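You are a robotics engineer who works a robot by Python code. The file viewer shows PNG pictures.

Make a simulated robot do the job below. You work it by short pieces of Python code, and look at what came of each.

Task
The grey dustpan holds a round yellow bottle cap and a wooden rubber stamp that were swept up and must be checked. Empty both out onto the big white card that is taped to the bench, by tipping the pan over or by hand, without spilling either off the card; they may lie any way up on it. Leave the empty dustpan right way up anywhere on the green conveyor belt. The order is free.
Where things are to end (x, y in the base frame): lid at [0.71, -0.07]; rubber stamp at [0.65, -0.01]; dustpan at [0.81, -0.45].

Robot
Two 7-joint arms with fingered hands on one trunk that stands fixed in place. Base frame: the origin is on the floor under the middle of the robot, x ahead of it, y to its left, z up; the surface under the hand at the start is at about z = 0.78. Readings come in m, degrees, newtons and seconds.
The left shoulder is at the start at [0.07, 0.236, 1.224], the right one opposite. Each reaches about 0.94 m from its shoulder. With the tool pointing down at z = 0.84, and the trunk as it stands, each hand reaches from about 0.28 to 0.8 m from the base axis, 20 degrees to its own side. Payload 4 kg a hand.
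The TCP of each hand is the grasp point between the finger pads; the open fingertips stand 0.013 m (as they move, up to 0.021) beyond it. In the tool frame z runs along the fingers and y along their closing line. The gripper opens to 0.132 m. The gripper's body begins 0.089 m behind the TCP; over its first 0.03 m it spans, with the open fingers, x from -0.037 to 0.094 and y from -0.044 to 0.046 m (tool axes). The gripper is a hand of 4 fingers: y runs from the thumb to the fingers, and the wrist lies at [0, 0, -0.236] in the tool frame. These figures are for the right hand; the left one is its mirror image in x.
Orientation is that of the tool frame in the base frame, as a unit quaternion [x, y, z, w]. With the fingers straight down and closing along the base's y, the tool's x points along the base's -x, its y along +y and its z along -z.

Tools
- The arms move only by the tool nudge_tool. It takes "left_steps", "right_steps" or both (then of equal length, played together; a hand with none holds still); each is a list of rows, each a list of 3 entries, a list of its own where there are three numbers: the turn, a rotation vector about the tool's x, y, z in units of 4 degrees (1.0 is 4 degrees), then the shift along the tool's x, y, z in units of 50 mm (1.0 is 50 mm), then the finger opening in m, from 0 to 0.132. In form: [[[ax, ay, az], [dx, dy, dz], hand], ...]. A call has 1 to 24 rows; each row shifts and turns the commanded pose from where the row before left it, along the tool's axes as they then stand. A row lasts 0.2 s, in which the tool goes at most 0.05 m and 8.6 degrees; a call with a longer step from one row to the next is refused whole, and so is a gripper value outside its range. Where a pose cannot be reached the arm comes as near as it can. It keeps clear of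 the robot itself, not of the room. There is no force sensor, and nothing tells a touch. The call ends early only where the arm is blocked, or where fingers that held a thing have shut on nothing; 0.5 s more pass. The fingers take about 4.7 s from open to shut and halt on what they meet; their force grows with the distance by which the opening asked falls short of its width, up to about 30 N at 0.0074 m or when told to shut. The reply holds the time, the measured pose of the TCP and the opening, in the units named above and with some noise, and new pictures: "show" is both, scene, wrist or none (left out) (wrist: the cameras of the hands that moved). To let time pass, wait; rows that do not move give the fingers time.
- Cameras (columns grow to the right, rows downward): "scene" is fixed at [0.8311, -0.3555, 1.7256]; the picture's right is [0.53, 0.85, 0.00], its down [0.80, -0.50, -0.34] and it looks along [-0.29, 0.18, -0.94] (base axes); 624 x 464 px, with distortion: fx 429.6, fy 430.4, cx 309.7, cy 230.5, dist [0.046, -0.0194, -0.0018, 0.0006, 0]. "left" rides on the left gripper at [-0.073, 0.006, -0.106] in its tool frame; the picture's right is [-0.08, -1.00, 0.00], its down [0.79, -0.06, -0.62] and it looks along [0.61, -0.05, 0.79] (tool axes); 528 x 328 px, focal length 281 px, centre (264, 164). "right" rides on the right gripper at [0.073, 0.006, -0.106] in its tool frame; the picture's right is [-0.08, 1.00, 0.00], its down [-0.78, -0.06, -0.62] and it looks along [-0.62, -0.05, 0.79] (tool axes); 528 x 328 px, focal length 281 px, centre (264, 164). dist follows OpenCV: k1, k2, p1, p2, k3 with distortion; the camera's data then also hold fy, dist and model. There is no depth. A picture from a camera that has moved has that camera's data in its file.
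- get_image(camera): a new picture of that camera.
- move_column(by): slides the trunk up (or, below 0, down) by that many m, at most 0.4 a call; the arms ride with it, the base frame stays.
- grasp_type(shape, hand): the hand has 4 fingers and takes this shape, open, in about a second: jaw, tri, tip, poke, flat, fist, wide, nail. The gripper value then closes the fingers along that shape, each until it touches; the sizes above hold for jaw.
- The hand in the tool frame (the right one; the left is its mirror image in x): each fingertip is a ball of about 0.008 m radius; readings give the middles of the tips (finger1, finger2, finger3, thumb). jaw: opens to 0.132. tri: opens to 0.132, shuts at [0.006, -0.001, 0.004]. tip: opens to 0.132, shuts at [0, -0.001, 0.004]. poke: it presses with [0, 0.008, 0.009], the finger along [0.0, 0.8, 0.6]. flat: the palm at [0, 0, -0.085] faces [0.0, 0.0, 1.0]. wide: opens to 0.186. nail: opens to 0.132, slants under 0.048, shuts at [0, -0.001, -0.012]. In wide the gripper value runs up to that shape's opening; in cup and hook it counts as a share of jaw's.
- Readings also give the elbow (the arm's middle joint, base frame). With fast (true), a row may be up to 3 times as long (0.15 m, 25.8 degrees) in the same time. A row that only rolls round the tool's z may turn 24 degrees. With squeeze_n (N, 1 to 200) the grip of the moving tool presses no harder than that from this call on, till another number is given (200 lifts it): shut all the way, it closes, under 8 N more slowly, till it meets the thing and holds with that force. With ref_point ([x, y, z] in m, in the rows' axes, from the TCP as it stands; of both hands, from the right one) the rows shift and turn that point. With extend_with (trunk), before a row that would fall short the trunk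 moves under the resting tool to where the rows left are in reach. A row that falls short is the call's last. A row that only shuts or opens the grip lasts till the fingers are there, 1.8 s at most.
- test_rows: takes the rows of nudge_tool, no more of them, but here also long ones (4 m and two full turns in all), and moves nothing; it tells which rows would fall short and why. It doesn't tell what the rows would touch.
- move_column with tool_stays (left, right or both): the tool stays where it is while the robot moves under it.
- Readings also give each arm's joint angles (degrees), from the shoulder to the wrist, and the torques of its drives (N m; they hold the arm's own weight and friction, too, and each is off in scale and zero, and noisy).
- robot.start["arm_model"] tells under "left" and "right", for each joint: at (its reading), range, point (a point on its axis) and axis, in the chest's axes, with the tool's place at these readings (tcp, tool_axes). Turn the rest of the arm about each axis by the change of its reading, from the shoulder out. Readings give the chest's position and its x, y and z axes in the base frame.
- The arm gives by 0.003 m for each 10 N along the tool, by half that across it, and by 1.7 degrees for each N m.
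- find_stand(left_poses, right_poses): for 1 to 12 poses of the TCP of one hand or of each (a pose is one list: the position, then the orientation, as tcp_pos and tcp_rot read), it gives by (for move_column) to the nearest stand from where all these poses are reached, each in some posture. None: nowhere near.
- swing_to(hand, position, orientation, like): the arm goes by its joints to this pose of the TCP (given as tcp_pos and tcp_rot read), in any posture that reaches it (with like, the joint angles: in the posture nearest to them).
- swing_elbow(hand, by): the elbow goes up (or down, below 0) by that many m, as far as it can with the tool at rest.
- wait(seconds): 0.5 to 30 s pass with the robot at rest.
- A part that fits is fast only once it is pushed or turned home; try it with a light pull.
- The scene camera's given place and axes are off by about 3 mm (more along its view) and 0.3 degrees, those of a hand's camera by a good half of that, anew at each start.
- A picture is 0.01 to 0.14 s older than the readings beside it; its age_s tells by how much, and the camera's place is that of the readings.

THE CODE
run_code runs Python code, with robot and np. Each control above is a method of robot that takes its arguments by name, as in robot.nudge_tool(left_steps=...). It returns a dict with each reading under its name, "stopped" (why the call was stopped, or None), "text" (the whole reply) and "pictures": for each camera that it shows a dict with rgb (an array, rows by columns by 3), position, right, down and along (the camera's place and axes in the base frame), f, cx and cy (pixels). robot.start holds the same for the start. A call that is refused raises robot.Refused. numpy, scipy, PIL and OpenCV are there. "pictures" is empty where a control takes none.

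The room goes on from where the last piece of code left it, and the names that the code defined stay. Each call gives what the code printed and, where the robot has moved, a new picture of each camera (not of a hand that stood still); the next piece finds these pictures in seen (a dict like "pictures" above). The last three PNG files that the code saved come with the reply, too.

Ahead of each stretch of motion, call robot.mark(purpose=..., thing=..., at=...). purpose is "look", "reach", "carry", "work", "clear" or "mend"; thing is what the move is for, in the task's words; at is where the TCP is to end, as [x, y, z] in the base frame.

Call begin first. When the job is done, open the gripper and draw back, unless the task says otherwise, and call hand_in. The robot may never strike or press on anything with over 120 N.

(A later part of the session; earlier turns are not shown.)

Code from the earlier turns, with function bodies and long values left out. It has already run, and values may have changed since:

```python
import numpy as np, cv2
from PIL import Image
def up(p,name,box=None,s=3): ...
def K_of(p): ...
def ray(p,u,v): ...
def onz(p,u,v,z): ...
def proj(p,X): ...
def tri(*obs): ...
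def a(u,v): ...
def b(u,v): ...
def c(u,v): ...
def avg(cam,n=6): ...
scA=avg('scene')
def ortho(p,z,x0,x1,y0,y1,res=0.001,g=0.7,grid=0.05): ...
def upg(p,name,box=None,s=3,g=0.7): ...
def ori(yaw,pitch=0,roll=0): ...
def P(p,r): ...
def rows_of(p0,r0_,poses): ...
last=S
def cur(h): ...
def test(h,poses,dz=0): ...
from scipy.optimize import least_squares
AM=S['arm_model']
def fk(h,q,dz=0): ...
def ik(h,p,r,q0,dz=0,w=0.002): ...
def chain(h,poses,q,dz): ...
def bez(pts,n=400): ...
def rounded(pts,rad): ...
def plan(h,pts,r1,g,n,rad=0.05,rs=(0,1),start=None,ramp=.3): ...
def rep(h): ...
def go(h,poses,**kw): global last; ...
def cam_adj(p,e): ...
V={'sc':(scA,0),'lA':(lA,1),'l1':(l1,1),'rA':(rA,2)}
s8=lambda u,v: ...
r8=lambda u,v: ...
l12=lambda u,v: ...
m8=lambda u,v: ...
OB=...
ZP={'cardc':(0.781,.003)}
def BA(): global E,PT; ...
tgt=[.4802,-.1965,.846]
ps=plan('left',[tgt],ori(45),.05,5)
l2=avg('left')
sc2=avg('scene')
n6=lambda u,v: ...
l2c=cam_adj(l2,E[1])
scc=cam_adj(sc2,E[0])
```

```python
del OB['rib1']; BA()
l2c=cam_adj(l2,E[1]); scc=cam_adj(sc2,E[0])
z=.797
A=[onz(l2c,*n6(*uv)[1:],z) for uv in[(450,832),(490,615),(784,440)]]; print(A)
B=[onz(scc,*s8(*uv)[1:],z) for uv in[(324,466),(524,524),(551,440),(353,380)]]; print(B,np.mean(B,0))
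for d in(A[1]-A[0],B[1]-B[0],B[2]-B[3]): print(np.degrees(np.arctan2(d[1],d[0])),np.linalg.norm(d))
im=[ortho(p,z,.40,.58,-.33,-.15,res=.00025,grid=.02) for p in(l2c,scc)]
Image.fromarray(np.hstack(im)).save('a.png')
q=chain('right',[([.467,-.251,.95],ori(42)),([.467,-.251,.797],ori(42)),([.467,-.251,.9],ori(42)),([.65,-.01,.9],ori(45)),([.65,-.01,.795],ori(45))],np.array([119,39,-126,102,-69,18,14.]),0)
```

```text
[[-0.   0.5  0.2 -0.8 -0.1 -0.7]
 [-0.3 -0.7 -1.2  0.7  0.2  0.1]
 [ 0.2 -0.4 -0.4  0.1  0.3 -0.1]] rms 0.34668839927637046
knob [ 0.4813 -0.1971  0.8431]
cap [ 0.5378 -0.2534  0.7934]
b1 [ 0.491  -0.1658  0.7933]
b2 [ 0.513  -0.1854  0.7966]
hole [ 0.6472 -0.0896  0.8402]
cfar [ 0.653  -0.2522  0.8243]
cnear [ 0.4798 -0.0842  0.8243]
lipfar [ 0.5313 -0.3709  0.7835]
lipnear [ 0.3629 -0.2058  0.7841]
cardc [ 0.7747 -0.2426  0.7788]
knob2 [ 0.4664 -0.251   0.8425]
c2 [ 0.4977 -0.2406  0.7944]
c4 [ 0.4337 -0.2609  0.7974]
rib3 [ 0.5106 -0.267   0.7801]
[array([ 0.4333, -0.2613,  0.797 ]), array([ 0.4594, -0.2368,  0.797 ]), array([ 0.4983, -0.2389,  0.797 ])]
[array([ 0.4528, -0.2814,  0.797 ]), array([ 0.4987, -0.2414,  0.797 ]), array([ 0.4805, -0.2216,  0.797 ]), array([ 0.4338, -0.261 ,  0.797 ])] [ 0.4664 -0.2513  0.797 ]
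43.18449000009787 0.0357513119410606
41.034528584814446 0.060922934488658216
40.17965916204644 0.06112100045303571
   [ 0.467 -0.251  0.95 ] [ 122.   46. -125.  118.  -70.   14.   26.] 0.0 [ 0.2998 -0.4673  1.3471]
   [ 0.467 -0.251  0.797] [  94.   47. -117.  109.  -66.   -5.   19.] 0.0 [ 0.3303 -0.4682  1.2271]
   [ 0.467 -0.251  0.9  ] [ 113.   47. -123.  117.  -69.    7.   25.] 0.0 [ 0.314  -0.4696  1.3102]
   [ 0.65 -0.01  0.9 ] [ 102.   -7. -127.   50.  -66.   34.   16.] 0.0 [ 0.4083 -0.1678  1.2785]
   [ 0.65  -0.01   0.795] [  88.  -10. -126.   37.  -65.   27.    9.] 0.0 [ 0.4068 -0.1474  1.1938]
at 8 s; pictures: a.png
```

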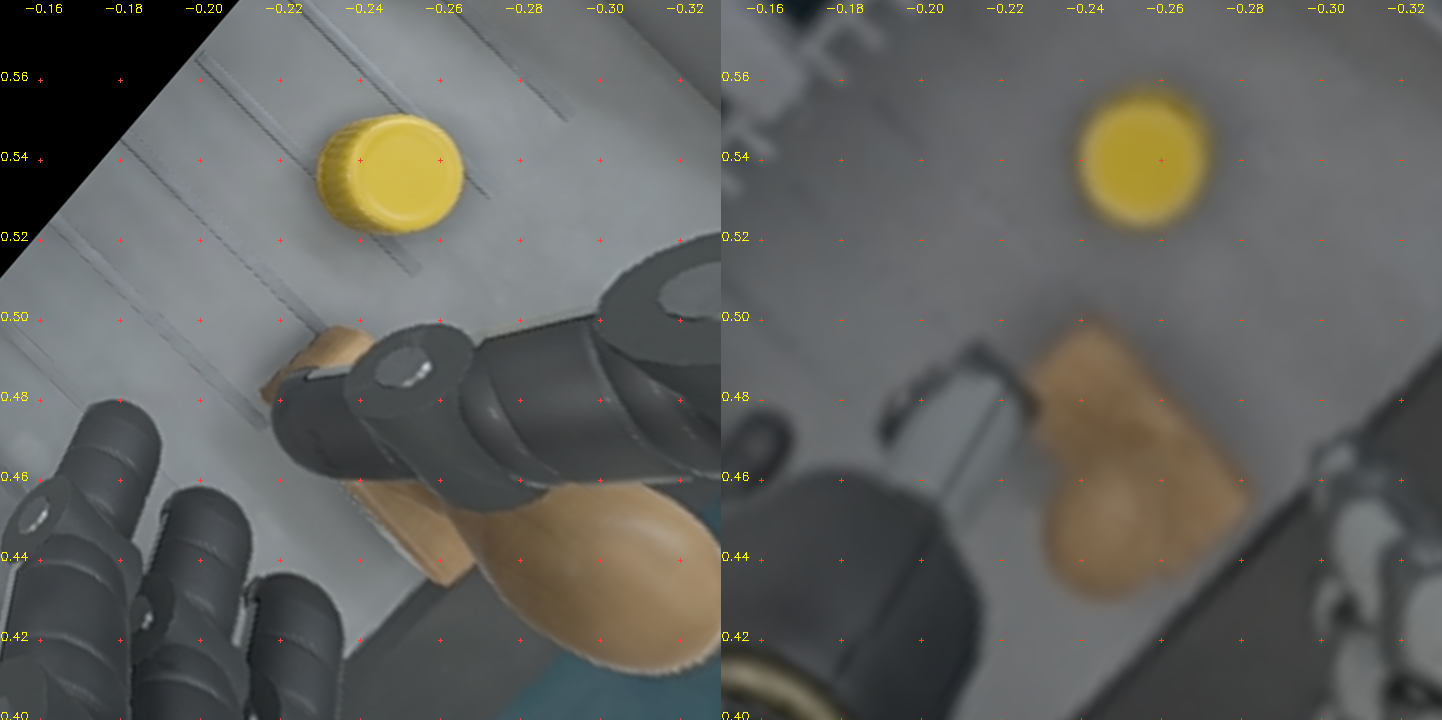

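```python
tgt=[.44,.24,1.04]
robot.mark(purpose='clear',thing='wooden rubber stamp',at=tgt)
go('left',plan('left',[[.478,-.185,.96],tgt],ori(45),.04,18,rad=.06))
q0=np.array(last['right_joint angles'])
q1,e=ik('right',np.array([.4664,-.2512,.98]),ori(41.5),np.array([122,46,-125,118,-70,14,26.]));print(q1)
for t in np.linspace(0,1,9):
    p,r,J=fk('right',q0+(q1-q0)*t); print(p,r.apply([0,0,1]),J[3])
```

```text
left t 12.3 stopped None [0.44   0.2378 1.039 ] z [ 0.0018  0.0008 -1.    ] y [-0.7061  0.7081 -0.0008] w 0.0397 
 q [137.0, 45.3, -124.4, 124.1, -73.6, 26.6, -62.3] 
 tq [15.27, -5.65, 7.64, -3.75, 0.06, 0.07, -0.05] 
 tips [[-0.0228, 0.0283, 0.005], [-0.0002, 0.0277, 0.0045], [0.0233, 0.0282, 0.005], [0.0002, -0.0289, 0.0025]]
[ 127.4686   45.4789 -126.3401  118.5874  -70.8944   18.4627   26.4908]
[ 0.5322 -0.3937  1.0466] [ 0.0016  0.0003 -1.    ] [ 0.247  -0.4398  1.4441]
[ 0.4765 -0.5056  1.0688] [ 0.1078  0.0468 -0.9931] [ 0.1503 -0.5004  1.4356]
[ 0.4242 -0.5396  1.0321] [ 0.1764  0.1821 -0.9673] [ 0.0806 -0.5462  1.3812]
[ 0.4094 -0.4998  0.9737] [ 0.2025  0.363  -0.9095] [ 0.0577 -0.5743  1.3045]
[ 0.4251 -0.4104  0.9338] [ 0.1605  0.5228 -0.8372] [ 0.0848 -0.5836  1.236 ]
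[ 0.4437 -0.3088  0.9251] [ 0.0544  0.5936 -0.8029] [ 0.1478 -0.5748  1.2022]
[ 0.4499 -0.233   0.9343] [-0.0558  0.5287 -0.847 ] [ 0.2207 -0.5501  1.2169]
[ 0.4523 -0.2108  0.949 ] [-0.0859  0.3195 -0.9437] [ 0.2753 -0.5125  1.2776]
[ 0.4664 -0.2512  0.98  ] [-0.  0. -1.] [ 0.2896 -0.4652  1.3678]
at 12 s; pictures: scene, left
```

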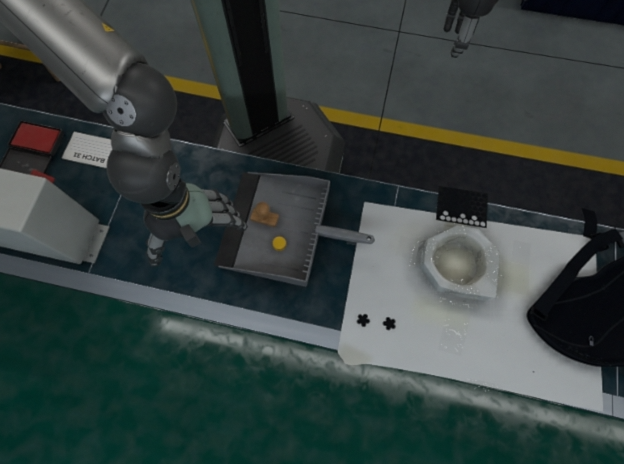

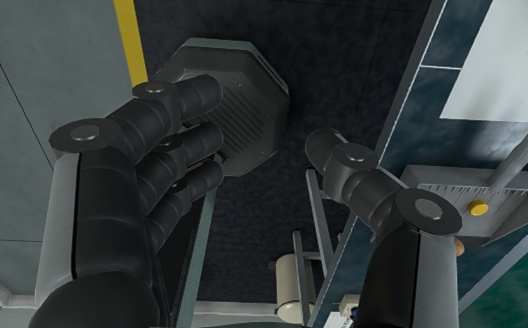

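```python
l3=avg('left'); sc3=avg('scene')
for z in(.9,1.0,1.1): print(z,onz(scA,113/2.5,446/2.5,z),onz(scA,53/2.5,575/2.5,z))
def ikfix(p,r,q0,j2):
    rg=np.array(AM['right']['range'])
    def f(q):
        pp,rr,_=fk('right',q); return np.r_[(pp-p)*10,(rr*r.inv()).as_rotvec()*2,(q[1]-j2)*.001]
    s=least_squares(f,q0,bounds=(rg[:,0],rg[:,1])); return s.x,np.linalg.norm(s.fun[:6])
for z in(.96,1.0):
  for j2 in(45,52,58,62,66):
    pe=np.array([.4664,-.2512,z]); q,e=ikfix(pe,ori(41.5),q1,j2)
    Pp=np.array([fk('right',q0+(q-q0)*t)[0] for t in np.linspace(0,1,21)])
    print(z,q.round(0),round(e,4),'len',np.linalg.norm(np.diff(Pp,axis=0),axis=1).sum().round(3),'min',Pp.min(0),fk('right',q)[2][3])
upg(l3,'a.png',(390,90,528,280),6)
```

```text
0.9 [ 0.1845 -0.6065  0.9   ] [ 0.2694 -0.6882  0.9   ]
1.0 [ 0.2628 -0.5761  1.    ] [ 0.3374 -0.6479  1.    ]
1.1 [ 0.3411 -0.5457  1.1   ] [ 0.4054 -0.6076  1.1   ]
0.96 [ 126.   45. -128.  119.  -68.   16.   27.] 0.0 len 0.653 min [ 0.4084 -0.5417  0.9114] [ 0.2951 -0.4635  1.3619]
0.96 [ 109.   50. -106.  117.  -84.   11.   24.] 0.0001 len 0.607 min [ 0.3992 -0.5446  0.9116] [ 0.3045 -0.4835  1.2964]
0.96 [ 109.   50. -106.  117.  -84.   11.   24.] 0.0003 len 0.606 min [ 0.3992 -0.5445  0.9116] [ 0.3045 -0.4836  1.2964]
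0.96 [ 109.   50. -106.  117.  -84.   11.   24.] 0.0004 len 0.606 min [ 0.3992 -0.5445  0.9116] [ 0.3045 -0.4836  1.2964]
0.96 [ 109.   50. -106.  117.  -84.   11.   24.] 0.0006 len 0.606 min [ 0.3992 -0.5445  0.9116] [ 0.3044 -0.4836  1.2964]
1.0 [ 131.   45. -127.  118.  -71.   21.   26.] 0.0 len 0.641 min [ 0.4111 -0.537   0.9378] [ 0.2826 -0.4631  1.3809]
1.0 [ 118.   49. -109.  117.  -84.   17.   24.] 0.0001 len 0.601 min [ 0.4041 -0.5399  0.9386] [ 0.2954 -0.4796  1.3303]
1.0 [ 118.   49. -109.  117.  -84.   17.   24.] 0.0003 len 0.601 min [ 0.4041 -0.5399  0.9386] [ 0.2954 -0.4796  1.3303]
1.0 [ 118.   49. -109.  117.  -84.   17.   24.] 0.0004 len 0.601 min [ 0.4041 -0.5399  0.9386] [ 0.2954 -0.4796  1.3303]
1.0 [ 118.   49. -109.  117.  -84.   17.   24.] 0.0006 len 0.601 min [ 0.4041 -0.5399  0.9386] [ 0.2954 -0.4797  1.3303]
at 12 s; pictures: a.png
```

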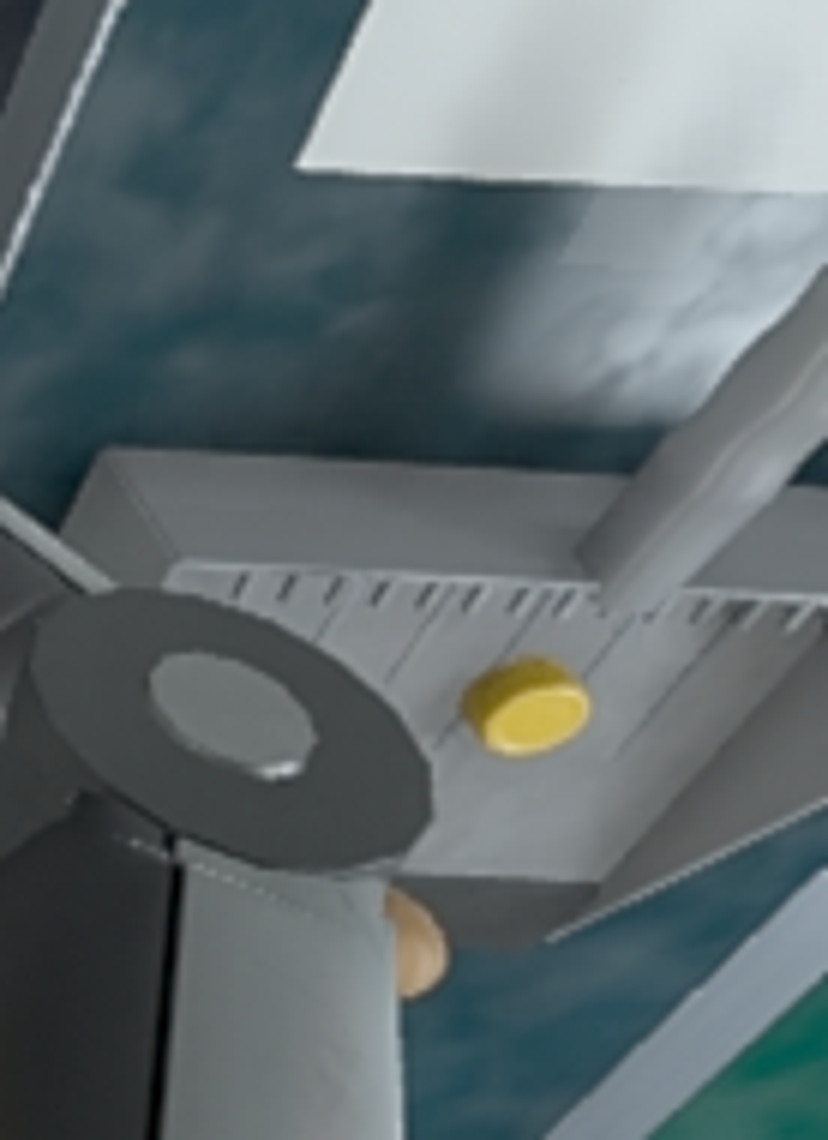

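```python
def handpts(w):
    h=w/2+.018
    return np.array([[x,y,z] for x in(-.04,.04) for y,z in((h,.013),(-h,.013),(h+.015,-.05),(-h-.015,-.05),(.05,-.12),(-.05,-.12))]+[[.1,0,-.1],[.1,0,-.14]]+[[.06*np.cos(t),.06*np.sin(t),-.236] for t in np.arange(8)*np.pi/4])
e1=np.array([.701,.713,0]); e2=np.array([.713,-.701,0]); cor=np.array([.345,-.644,1.02])
def dbox(X):
    s=(X-cor)@e1; d=(X-cor)@e2; z=X[:,2]-cor[2]
    return np.sqrt(np.maximum(s,0)**2+np.maximum(d,0)**2+np.maximum(-.12-d,0)**2+np.maximum(z,0)**2).min()
qe,_=ik('right',np.array([.4664,-.2512,.98]),ori(41.5),q1)
for st,w in((None,.132),(([.52,-.33,1.04],ori(20)),.07),(([.52,-.30,1.04],ori(30)),.06)):
    qs=q0 if st is None else ik('right',np.array(st[0]),st[1],q0)[0]
    if st: print(test('right',[st]))
    F=[fk('right',qs+(qe-qs)*t) for t in np.linspace(0,1,41)]
    print(qs.round(0),min(dbox(p+r.apply(handpts(w))) for p,r,_ in F),min((p+r.apply(handpts(w)))[:,2].min() for p,r,_ in F),np.min([f[0] for f in F],0))
```

```text
[-33. 142.  20.  98. -58.  38.  44.] 0.011242317811413906 0.8627230591264544 [ 0.4092 -0.5396  0.9248]
every row is in reach
[-37. 140.  33. 104. -64.  33.  32.] 0.07065882484335508 0.8923204957227262 [ 0.4179 -0.5021  0.938 ]
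every row is in reach
[-39. 142.  37. 105. -64.  32.  26.] 0.08180542312384367 0.8986964388679026 [ 0.4207 -0.4963  0.9424]
at 12 s; pictures: scene
```

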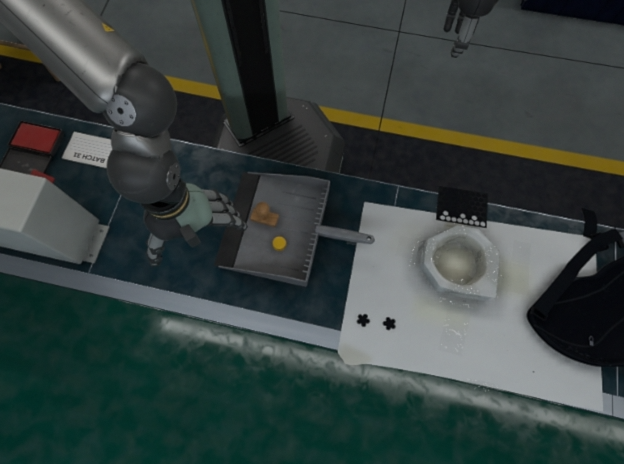

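```python
robot.mark(purpose='reach',thing='wooden rubber stamp',at=[.4664,-.2512,.796])
go('right',plan('right',[[.515,-.285,1.04]],ori(35),.058,9))
qe,_=ik('right',np.array([.4664,-.2512,.985]),ori(41.5),q1)
last=robot.swing_to(hand='right',position=[.4664,-.2512,.985],orientation=ori(41.5).as_quat().tolist(),like=qe.tolist()); rep('right')
```

```text
right t 15.2 stopped None [ 0.5137 -0.2862  1.0403] z [ 0.0012 -0.0038 -1.    ] y [-0.5723  0.82   -0.0038] w 0.0576 
 q [-40.8, 139.7, 42.8, 107.7, -68.4, 29.9, 23.1] 
 tq [16.11, 5.51, 7.27, -4.01, 0.05, 0.0, 0.14] 
 tips [[0.023, 0.0376, 0.0039], [0.0002, 0.0374, 0.0048], [-0.0233, 0.0375, 0.005], [0.0003, -0.0392, 0.004]]
right t 22.0 stopped None [ 0.4658 -0.2515  0.9859] z [-0.0033  0.003  -1.    ] y [-0.6589  0.7522  0.0044] w 0.0578 
 q [127.7, 46.1, -125.3, 119.0, -72.0, 18.9, 26.7] 
 tq [14.95, -3.46, 7.86, -2.34, -0.05, -0.1, 0.12] 
 tips [[0.023, 0.0376, 0.0039], [0.0002, 0.0374, 0.0048], [-0.0233, 0.0375, 0.005], [0.0003, -0.0392, 0.004]]
at 22 s; pictures: scene, right
```

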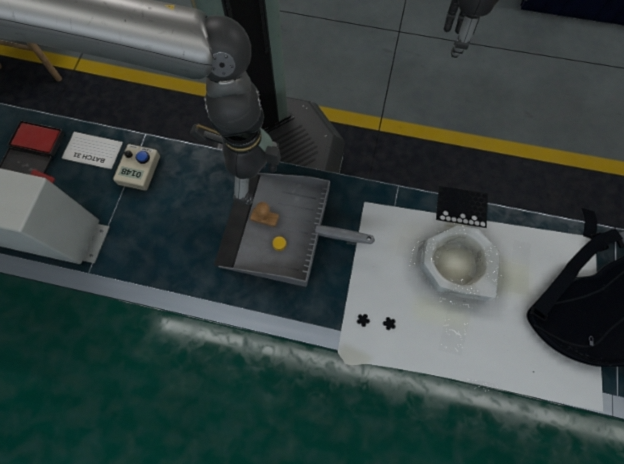

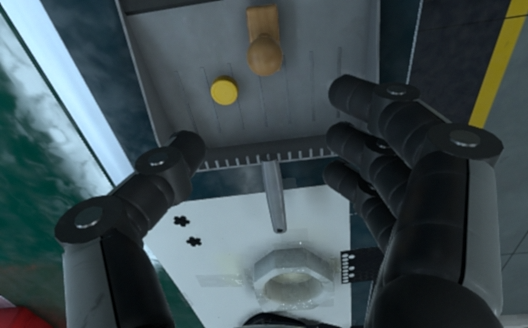

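```python
r1=avg('right')
upg(r1,'a.png',(190,0,330,120),9)
upg(r1,'b.png',(150,130,400,328),6)
print(proj(cam_adj(r1,E[2]),[PT[k] for k in('knob2','cap','hole','c2','c4')]))
```

```text
[[263.3176  52.4338]
 [223.3302  90.4762]
 [278.2978 230.3567]
 [253.4269  69.0703]
 [275.9322   1.3956]]
at 22 s; pictures: a.png, b.png
```

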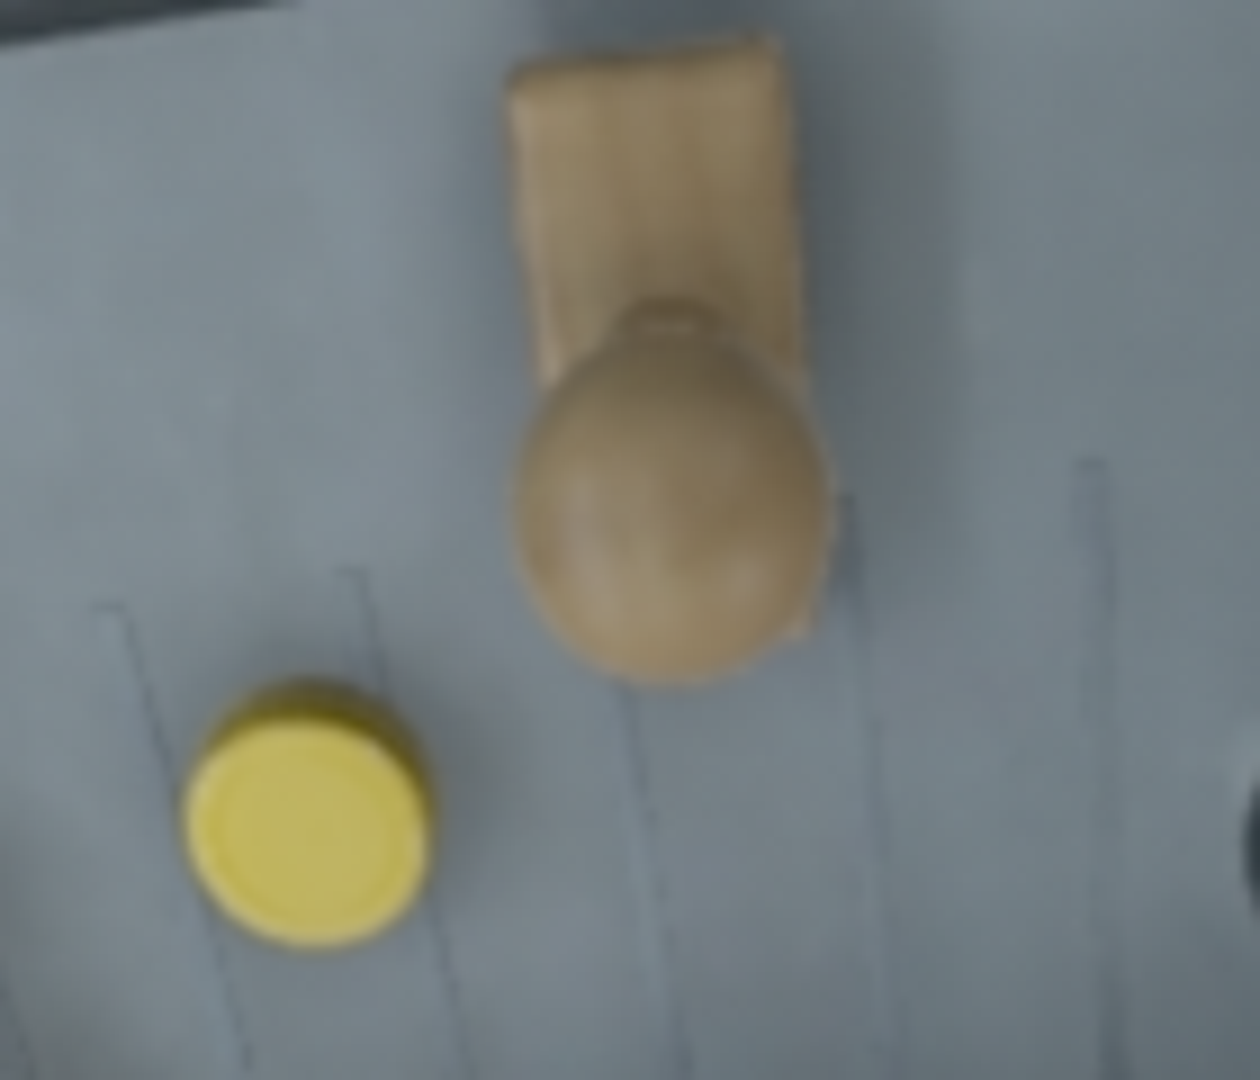

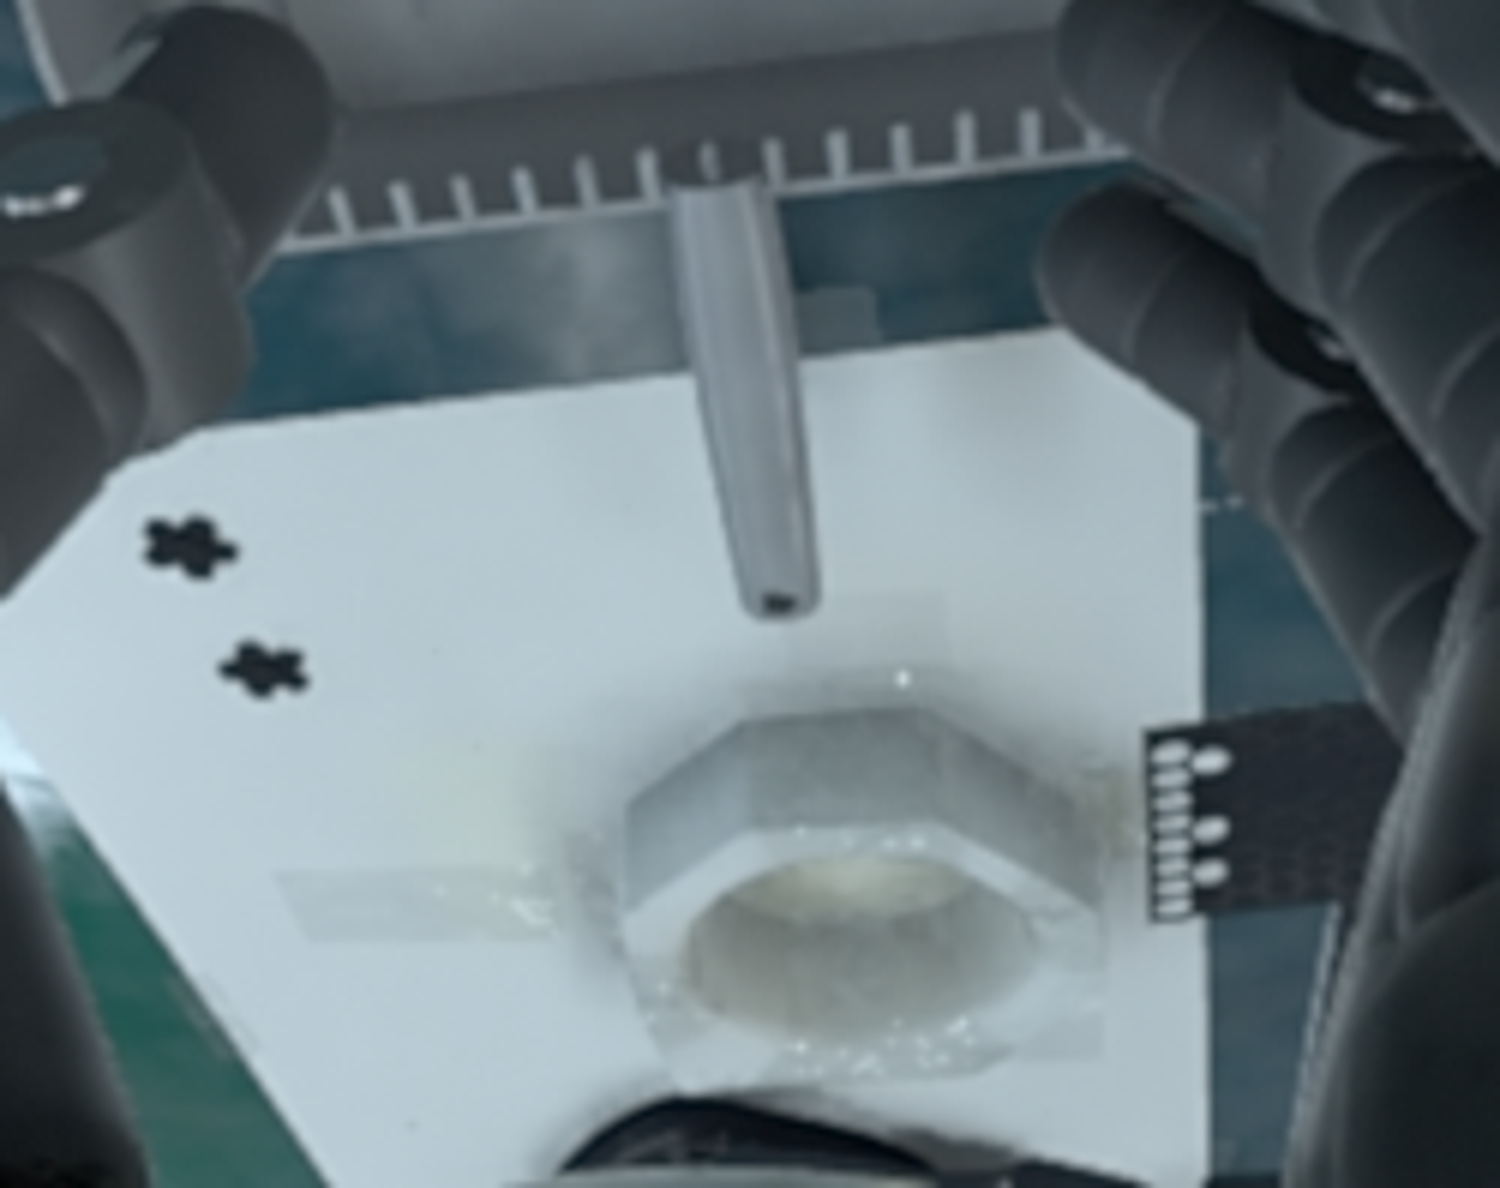

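```python
V['r1']=(r1,2); V['l3']=(l3,1)
p9=lambda u,v:('r1',190+u/9-.5,v/9-.5)
p6=lambda u,v:('r1',150+u/6-.5,130+v/6-.5)
k6=lambda u,v:('l3',390+u/6-.5,90+v/6-.5)
sa=lambda u,v:('sc',)+a(u,v)[1:]
OB['cap']+= [p9(309,832),k6(542,720)]
OB['knob2'].append(p9(674,510)); OB['hole'].append(p6(778,603)); OB['rib3'].append(p9(350,570))
OB['star1']=[sa(652,680),p6(189,547)]; OB['star2']=[sa(757,693),p6(265,669)]
OB['card0']=[s8(1235,332),k6(296,166)]
OB['c4'].append(p9(780,55)); OB['c3']=[s8(324,466),p9(508,90)]
OB['root']=[s8(852,552),r8(940,370),p6(715,186)]
ZP['card0']=(0.781,.003)
BA()
r1c=cam_adj(r1,E[2])
for uv in[(745,720),(925,705),(625,810),(1145,730)]: print('bowl foot/rack',onz(r1c,*p6(*uv)[1:],.78))
for z in(.82,.83,.84): print(z,onz(r1c,*p6(755,828)[1:],z))
for uv in[(508,90),(780,55),(545,380),(810,635)]: print(onz(r1c,*p9(*uv)[1:],.797))
```

```text
[[ 0.1  0.4 -0.2 -0.6  0.2 -0.2]
 [-0.7 -1.  -1.7  0.3 -0.2  0.8]
 [ 0.5 -0.8 -0.9  0.1  0.4  0.1]] rms 0.3716652394688762
knob [ 0.4816 -0.1954  0.8451]
cap [ 0.5375 -0.2523  0.7939]
b1 [ 0.4913 -0.1644  0.7955]
b2 [ 0.513  -0.184   0.7986]
hole [ 0.6471 -0.0871  0.8384]
cfar [ 0.6527 -0.2507  0.8233]
cnear [ 0.4806 -0.0826  0.8271]
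lipfar [ 0.5305 -0.3697  0.7841]
lipnear [ 0.3634 -0.2038  0.7865]
cardc [ 0.7748 -0.2413  0.7782]
knob2 [ 0.4667 -0.2488  0.844 ]
c2 [ 0.4977 -0.2389  0.7959]
c4 [ 0.4344 -0.2588  0.7994]
rib3 [ 0.5105 -0.2644  0.783 ]
star1 [ 0.7817 -0.187   0.7789]
star2 [ 0.8176 -0.1432  0.7795]
card0 [ 0.5528 -0.0249  0.7788]
c3 [ 0.4538 -0.2795  0.8009]
root [ 0.5649 -0.1696  0.8275]
bowl foot/rack [ 0.7515 -0.0129  0.78  ]
bowl foot/rack [0.7127 0.0267 0.78  ]
bowl foot/rack [ 0.8132 -0.0142  0.78  ]
bowl foot/rack [0.6815 0.0903 0.78  ]
0.82 [ 0.7464 -0.0148  0.82  ]
0.83 [ 0.734  -0.0251  0.83  ]
0.84 [ 0.7215 -0.0354  0.84  ]
[ 0.4544 -0.2792  0.797 ]
[ 0.435  -0.2586  0.797 ]
[ 0.4754 -0.2597  0.797 ]
[ 0.48   -0.2184  0.797 ]
at 22 s; pictures: none, as the robot has not moved
```

```python
tgt=[.4662,-.2487,.7975]
robot.mark(purpose='reach',thing='wooden rubber stamp',at=tgt)
go('right',plan('right',[[.4662,-.2487,.89],tgt],ori(42),.05,10,rs=(0,.5)))
```

```text
right t 24.5 stopped None [ 0.468  -0.2494  0.7987] z [-0.003  -0.0033 -1.    ] y [-0.675   0.7378 -0.0004] w 0.0505 
 q [98.6, 44.4, -123.5, 110.1, -62.2, -3.3, 20.7] 
 tq [15.79, -0.23, 6.36, -0.42, -0.05, -0.2, 0.12] 
 tips [[0.0231, 0.0336, 0.0057], [-0.0003, 0.0331, 0.0048], [-0.0227, 0.0337, 0.0044], [0.0001, -0.0337, 0.0029]]
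at 24 s; pictures: scene, right
```

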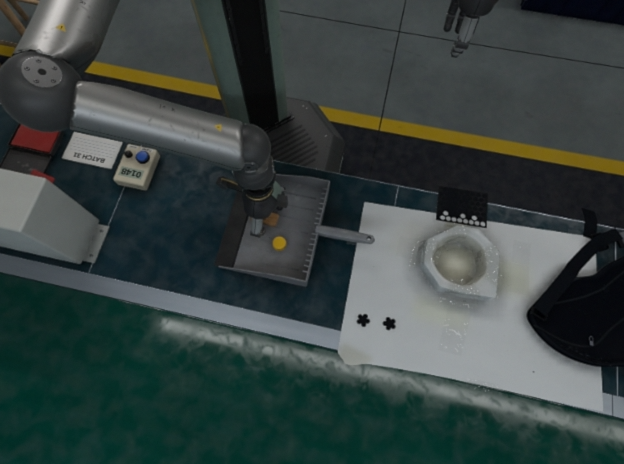

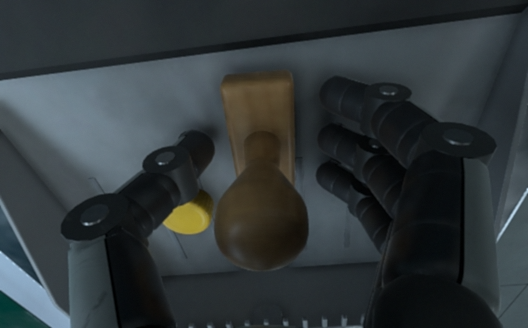

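```python
r2=avg('right'); V['r2']=(r2,2)
OB['c3'].append(('r2',220.5,82)); OB['c4'].append(('r2',292.5,77))
BA()
p,r=cur('right'); tgt=p+[-.0003,-.0012,-.002]
robot.mark(purpose='reach',thing='wooden rubber stamp',at=tgt.tolist())
go('right',[(tgt,r,.04),(tgt,r,.018)],squeeze_n=8)
```

```text
[[ 0.1  0.4 -0.2 -0.7  0.2 -0.3]
 [-0.7 -1.3 -1.6  0.2 -0.3  0.9]
 [ 0.1 -0.2 -0.9  1.1  1.   0.5]] rms 0.4477767357907148
knob [ 0.4816 -0.1952  0.8446]
cap [ 0.5375 -0.252   0.7935]
b1 [ 0.4913 -0.1641  0.7952]
b2 [ 0.5131 -0.1838  0.7982]
hole [ 0.6472 -0.0869  0.8385]
cfar [ 0.6529 -0.2505  0.8232]
cnear [ 0.4807 -0.0824  0.8268]
lipfar [ 0.5305 -0.3696  0.7835]
lipnear [ 0.3634 -0.2037  0.786 ]
cardc [ 0.7749 -0.241   0.7779]
knob2 [ 0.4668 -0.2486  0.8437]
c2 [ 0.4977 -0.2387  0.7954]
c4 [ 0.4337 -0.2585  0.7983]
rib3 [ 0.5105 -0.2642  0.7825]
star1 [ 0.7818 -0.1867  0.778 ]
star2 [ 0.8177 -0.1428  0.7784]
card0 [ 0.5528 -0.0247  0.7785]
c3 [ 0.4534 -0.2794  0.7968]
root [ 0.565  -0.1694  0.8277]
right t 25.8 stopped None [ 0.4685 -0.2496  0.7977] z [ 0.0007 -0.0019 -1.    ] y [-0.6731  0.7396 -0.0019] w 0.0301 
 q [98.6, 44.6, -123.5, 110.1, -62.1, -3.6, 20.5] 
 tq [13.05, -0.29, 4.91, 0.75, -0.11, 0.1, 0.18] 
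 tips [[0.0237, 0.0208, 0.0042], [0.0004, 0.0208, 0.004], [-0.0227, 0.0212, 0.0053], [-0.0005, -0.0227, 0.0025]]
at 26 s; pictures: scene, right
```

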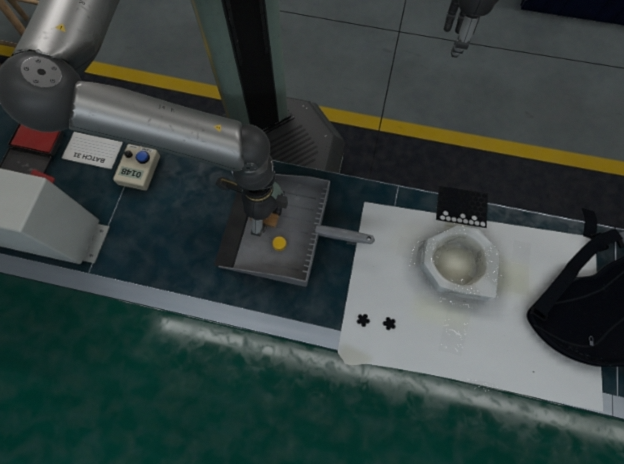

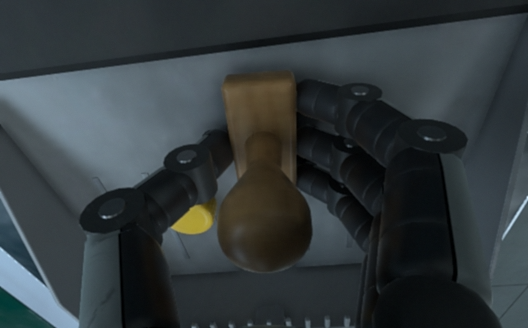

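```python
p,r=cur('right'); tgt=[.65,-.01,.7955]
robot.mark(purpose='carry',thing='wooden rubber stamp',at=tgt)
go('right',plan('right',[[p[0],p[1],.895],[.645,-.01,.895],tgt],ori(45),.018,22,rad=.05,ramp=.25))
```

```text
right t 30.4 stopped None [ 0.6507 -0.0088  0.7944] z [ 0.0037  0.0015 -1.    ] y [-0.7048  0.7094 -0.0015] w 0.0289 
 q [88.9, -9.0, -125.2, 40.4, -64.4, 24.9, 10.8] 
 tq [21.22, 0.02, 4.5, -2.68, 0.21, 0.22, 0.17] 
 tips [[0.0237, 0.0208, 0.0042], [0.0003, 0.0202, 0.0044], [-0.0227, 0.0212, 0.0053], [-0.0005, -0.0227, 0.0025]]
at 30 s; pictures: scene, right
```

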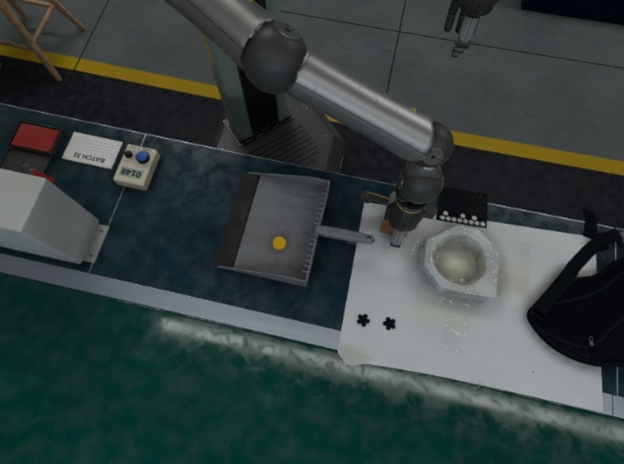

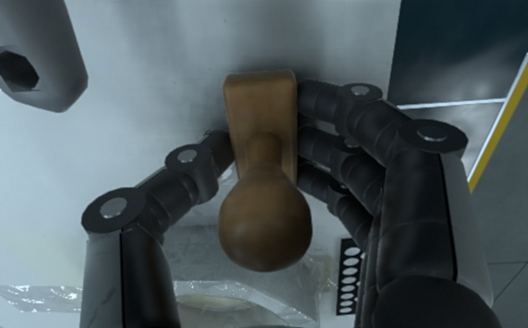

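```python
p,r=cur('right')
robot.mark(purpose='clear',thing='wooden rubber stamp',at=[p[0],p[1],.89])
go('right',[(p,r,.05)])
tgt=[.5368,-.2513,.798]
robot.mark(purpose='reach',thing='yellow bottle cap',at=tgt)
rc=ori(45,0,-2); print(rc.apply([0,-.023,.0028]),rc.apply([0,.023,.0045]))
ps=plan('right',[[p[0],p[1],.91],[tgt[0],tgt[1],.90],tgt],rc,.05,22,rad=.035,rs=(.25,.8),ramp=.2)
ps=[(q,rr,.05 if i<12 else .043) for i,(q,rr,g) in enumerate(ps)]
go('right',ps)
```

```text
right t 32.9 stopped None [ 0.6491 -0.0093  0.7939] z [-0.0004  0.0063 -1.    ] y [-0.7061  0.708   0.0048] w 0.0444 
 q [88.9, -8.9, -125.1, 40.4, -64.3, 25.2, 10.7] 
 tq [21.5, 1.08, 3.27, -3.39, 0.04, -0.44, 0.12] 
 tips [[0.023, 0.0332, 0.0056], [-0.0003, 0.0304, 0.0057], [-0.0229, 0.0324, 0.0052], [0.0003, -0.0279, 0.0034]]
[ 0.0162 -0.0162 -0.0036] [-0.0164  0.0164 -0.0037]
right t 37.8 stopped None [ 0.5361 -0.2532  0.7992] z [-0.0213  0.015  -0.9997] y [-0.7059  0.7079  0.0257] w 0.0444 
 q [98.0, 38.3, -123.5, 93.8, -61.1, 5.8, 9.9] 
 tq [18.66, -1.09, 7.39, -0.52, 0.16, -0.03, 0.18] 
 tips [[0.0231, 0.0303, 0.0054], [-0.0002, 0.0298, 0.0051], [-0.023, 0.0295, 0.0047], [-0.0007, -0.0306, 0.0031]]
at 38 s; pictures: scene, right
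```

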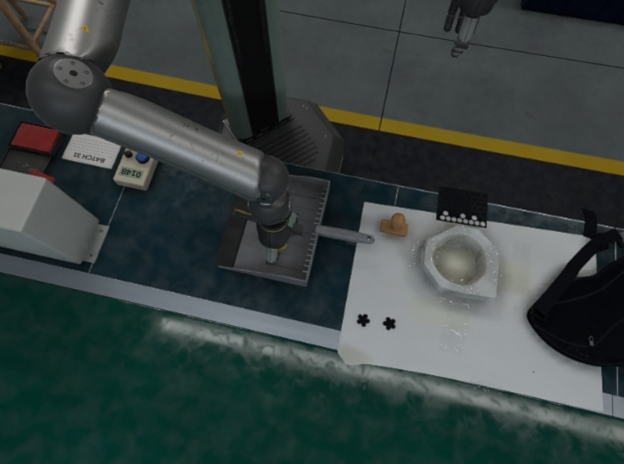

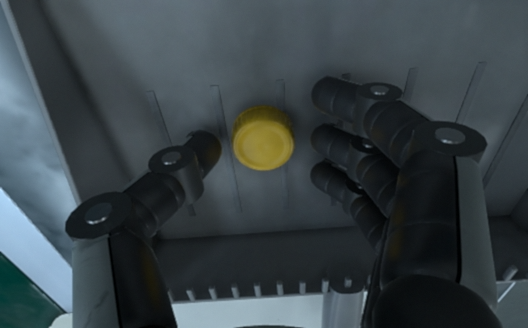

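```python
r3=avg('right'); r3c=cam_adj(r3,E[2]); p,r=cur('right')
box=(170,70,370,210);s=7
im=np.ascontiguousarray((255*(r3['rgb']/255.)**.6).astype('uint8')[box[1]:box[3],box[0]:box[2]]); im=cv2.resize(im,None,fx=s,fy=s,interpolation=cv2.INTER_CUBIC)
def dot(im,uv,box,s,col,rad=2,th=-1):
    for u,v in np.atleast_2d(uv): cv2.circle(im,(int((u+.5-box[0])*s),int((v+.5-box[1])*s)),int(rad),col,th)
for t in last['right_fingertips']:
    X=p+r.apply(t); dot(im,proj(r3c,X),box,s,(255,0,0),.008*281.4/((X-r3c['position'])@r3c['along'])*s,1)
th=np.linspace(0,2*np.pi,40); circ=np.c_[np.cos(th),np.sin(th),0*th]*.015
dot(im,proj(r3c,PT['cap']+circ),box,s,(0,0,255)); dot(im,proj(r3c,PT['cap']+circ-[0,0,.012]),box,s,(0,255,0))
Image.fromarray(im).save('a.png')
print(r.inv().apply(PT['cap']-p))
```

```text
[-0.0019 -0.0003  0.0057]
at 38 s; pictures: a.png
```

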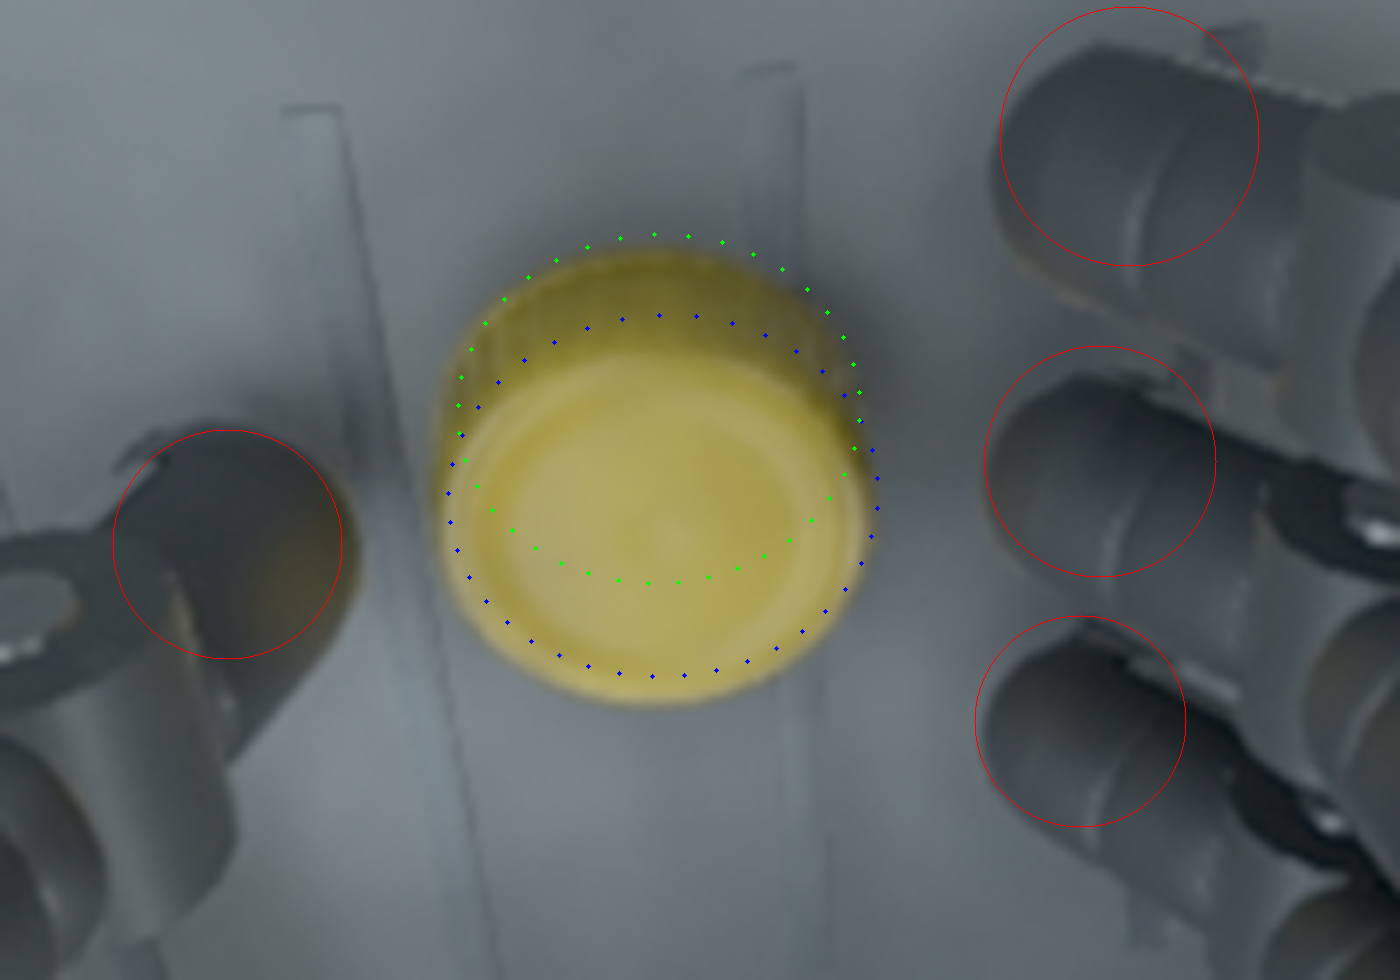

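```python
p,r=cur('right'); tgt=p+r.apply([-.002,-.0003,0])+[0,0,-.0035]
robot.mark(purpose='reach',thing='yellow bottle cap',at=tgt.tolist())
go('right',[(tgt,r,.04),(tgt,r,.024),(tgt,r,.024)],squeeze_n=4)
upg(avg('right'),'a.png',(170,70,370,210),7,.6)
```

```text
right t 39.3 stopped None [ 0.5405 -0.2531  0.7976] z [-0.018   0.0121 -0.9998] y [-0.706   0.7079  0.0212] w 0.0363 
 q [97.9, 37.9, -123.5, 93.4, -61.0, 5.6, 10.0] 
 tq [15.91, -0.65, 6.25, -0.04, 0.24, 0.55, 0.11] 
 tips [[0.0231, 0.0263, 0.0046], [-0.0002, 0.0261, 0.0054], [-0.0228, 0.0265, 0.0044], [-0.0002, -0.0244, 0.0025]]
at 39 s; pictures: scene, right, a.png
```

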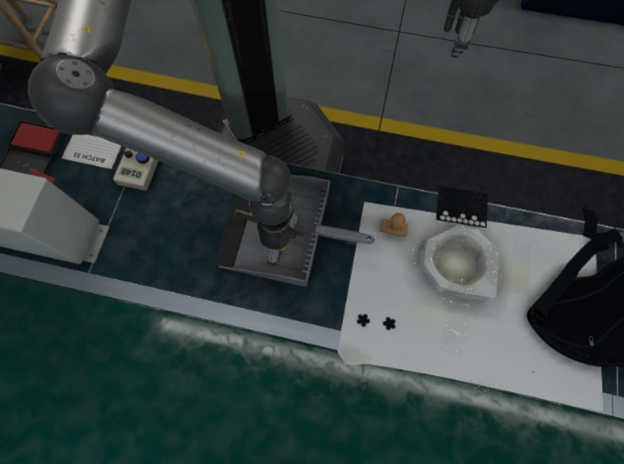

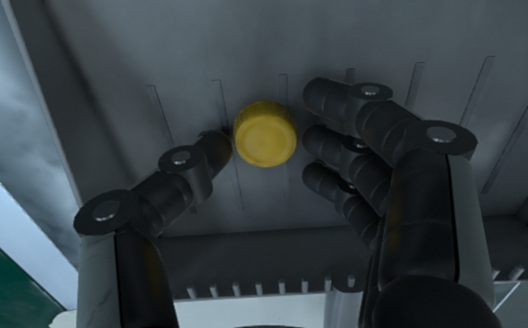

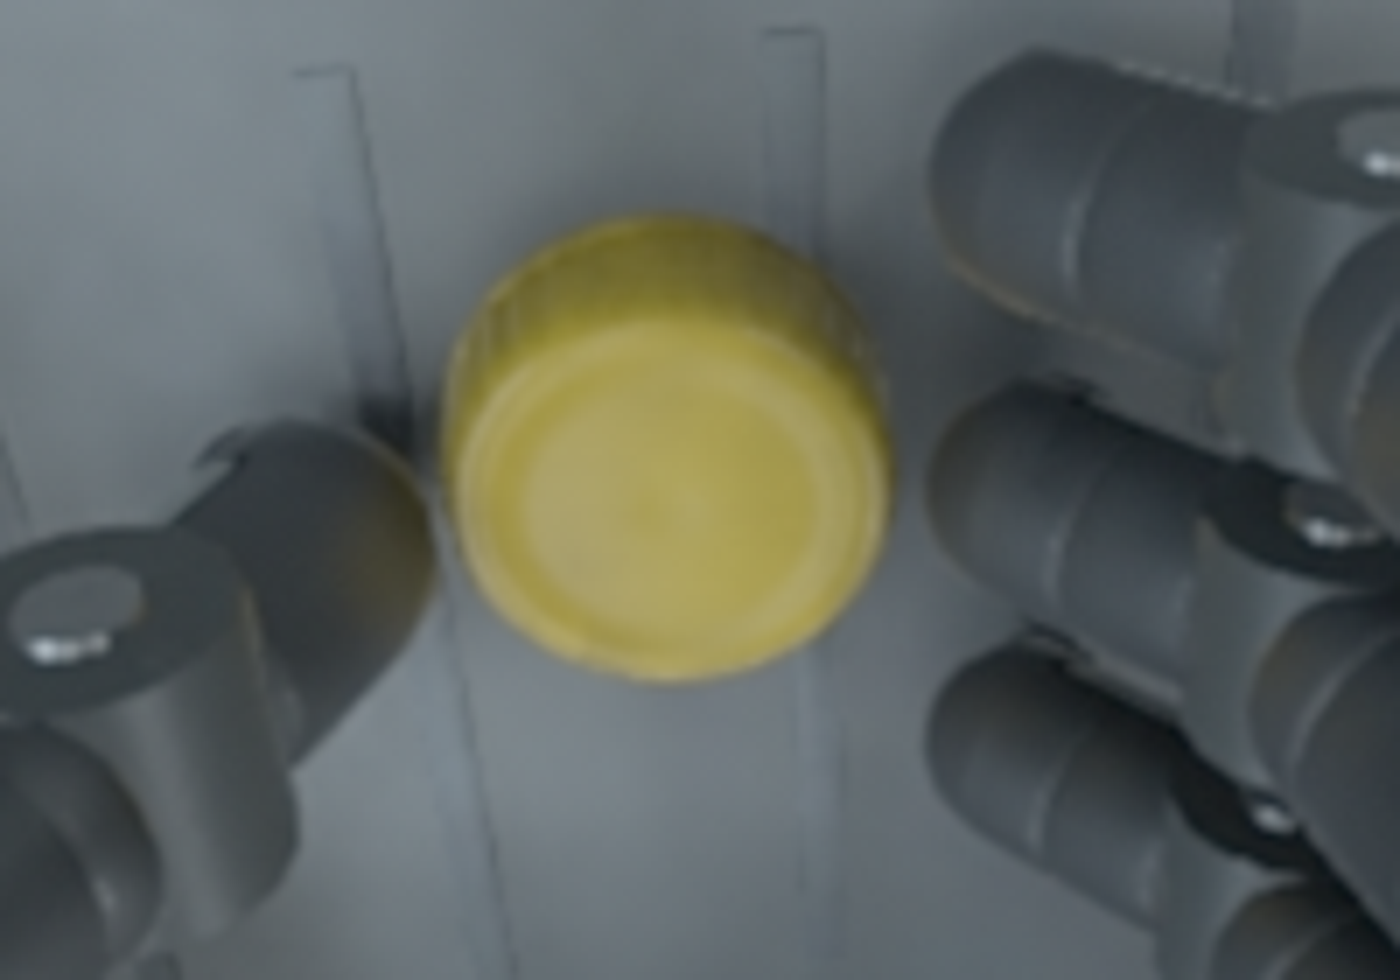

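```python
last=robot.wait(seconds=1.0); rep('right')
r4=avg('right'); upg(r4,'a.png',(170,70,370,210),7,.6); print(r4['position']-r3['position'])
```

```text
right t 40.3 stopped None [ 0.5405 -0.2531  0.7975] z [-0.018   0.0121 -0.9998] y [-0.706   0.7079  0.0212] w 0.0333 
 q [97.9, 37.9, -123.5, 93.4, -61.0, 5.6, 9.9] 
 tq [16.09, -0.68, 6.21, 0.14, 0.13, 0.52, 0.15] 
 tips [[0.0233, 0.0231, 0.005], [0.0001, 0.024, 0.005], [-0.0232, 0.0228, 0.0053], [-0.0003, -0.0242, 0.0024]]
[ 0.0022  0.0024 -0.0032]
at 40 s; pictures: scene, a.png
```

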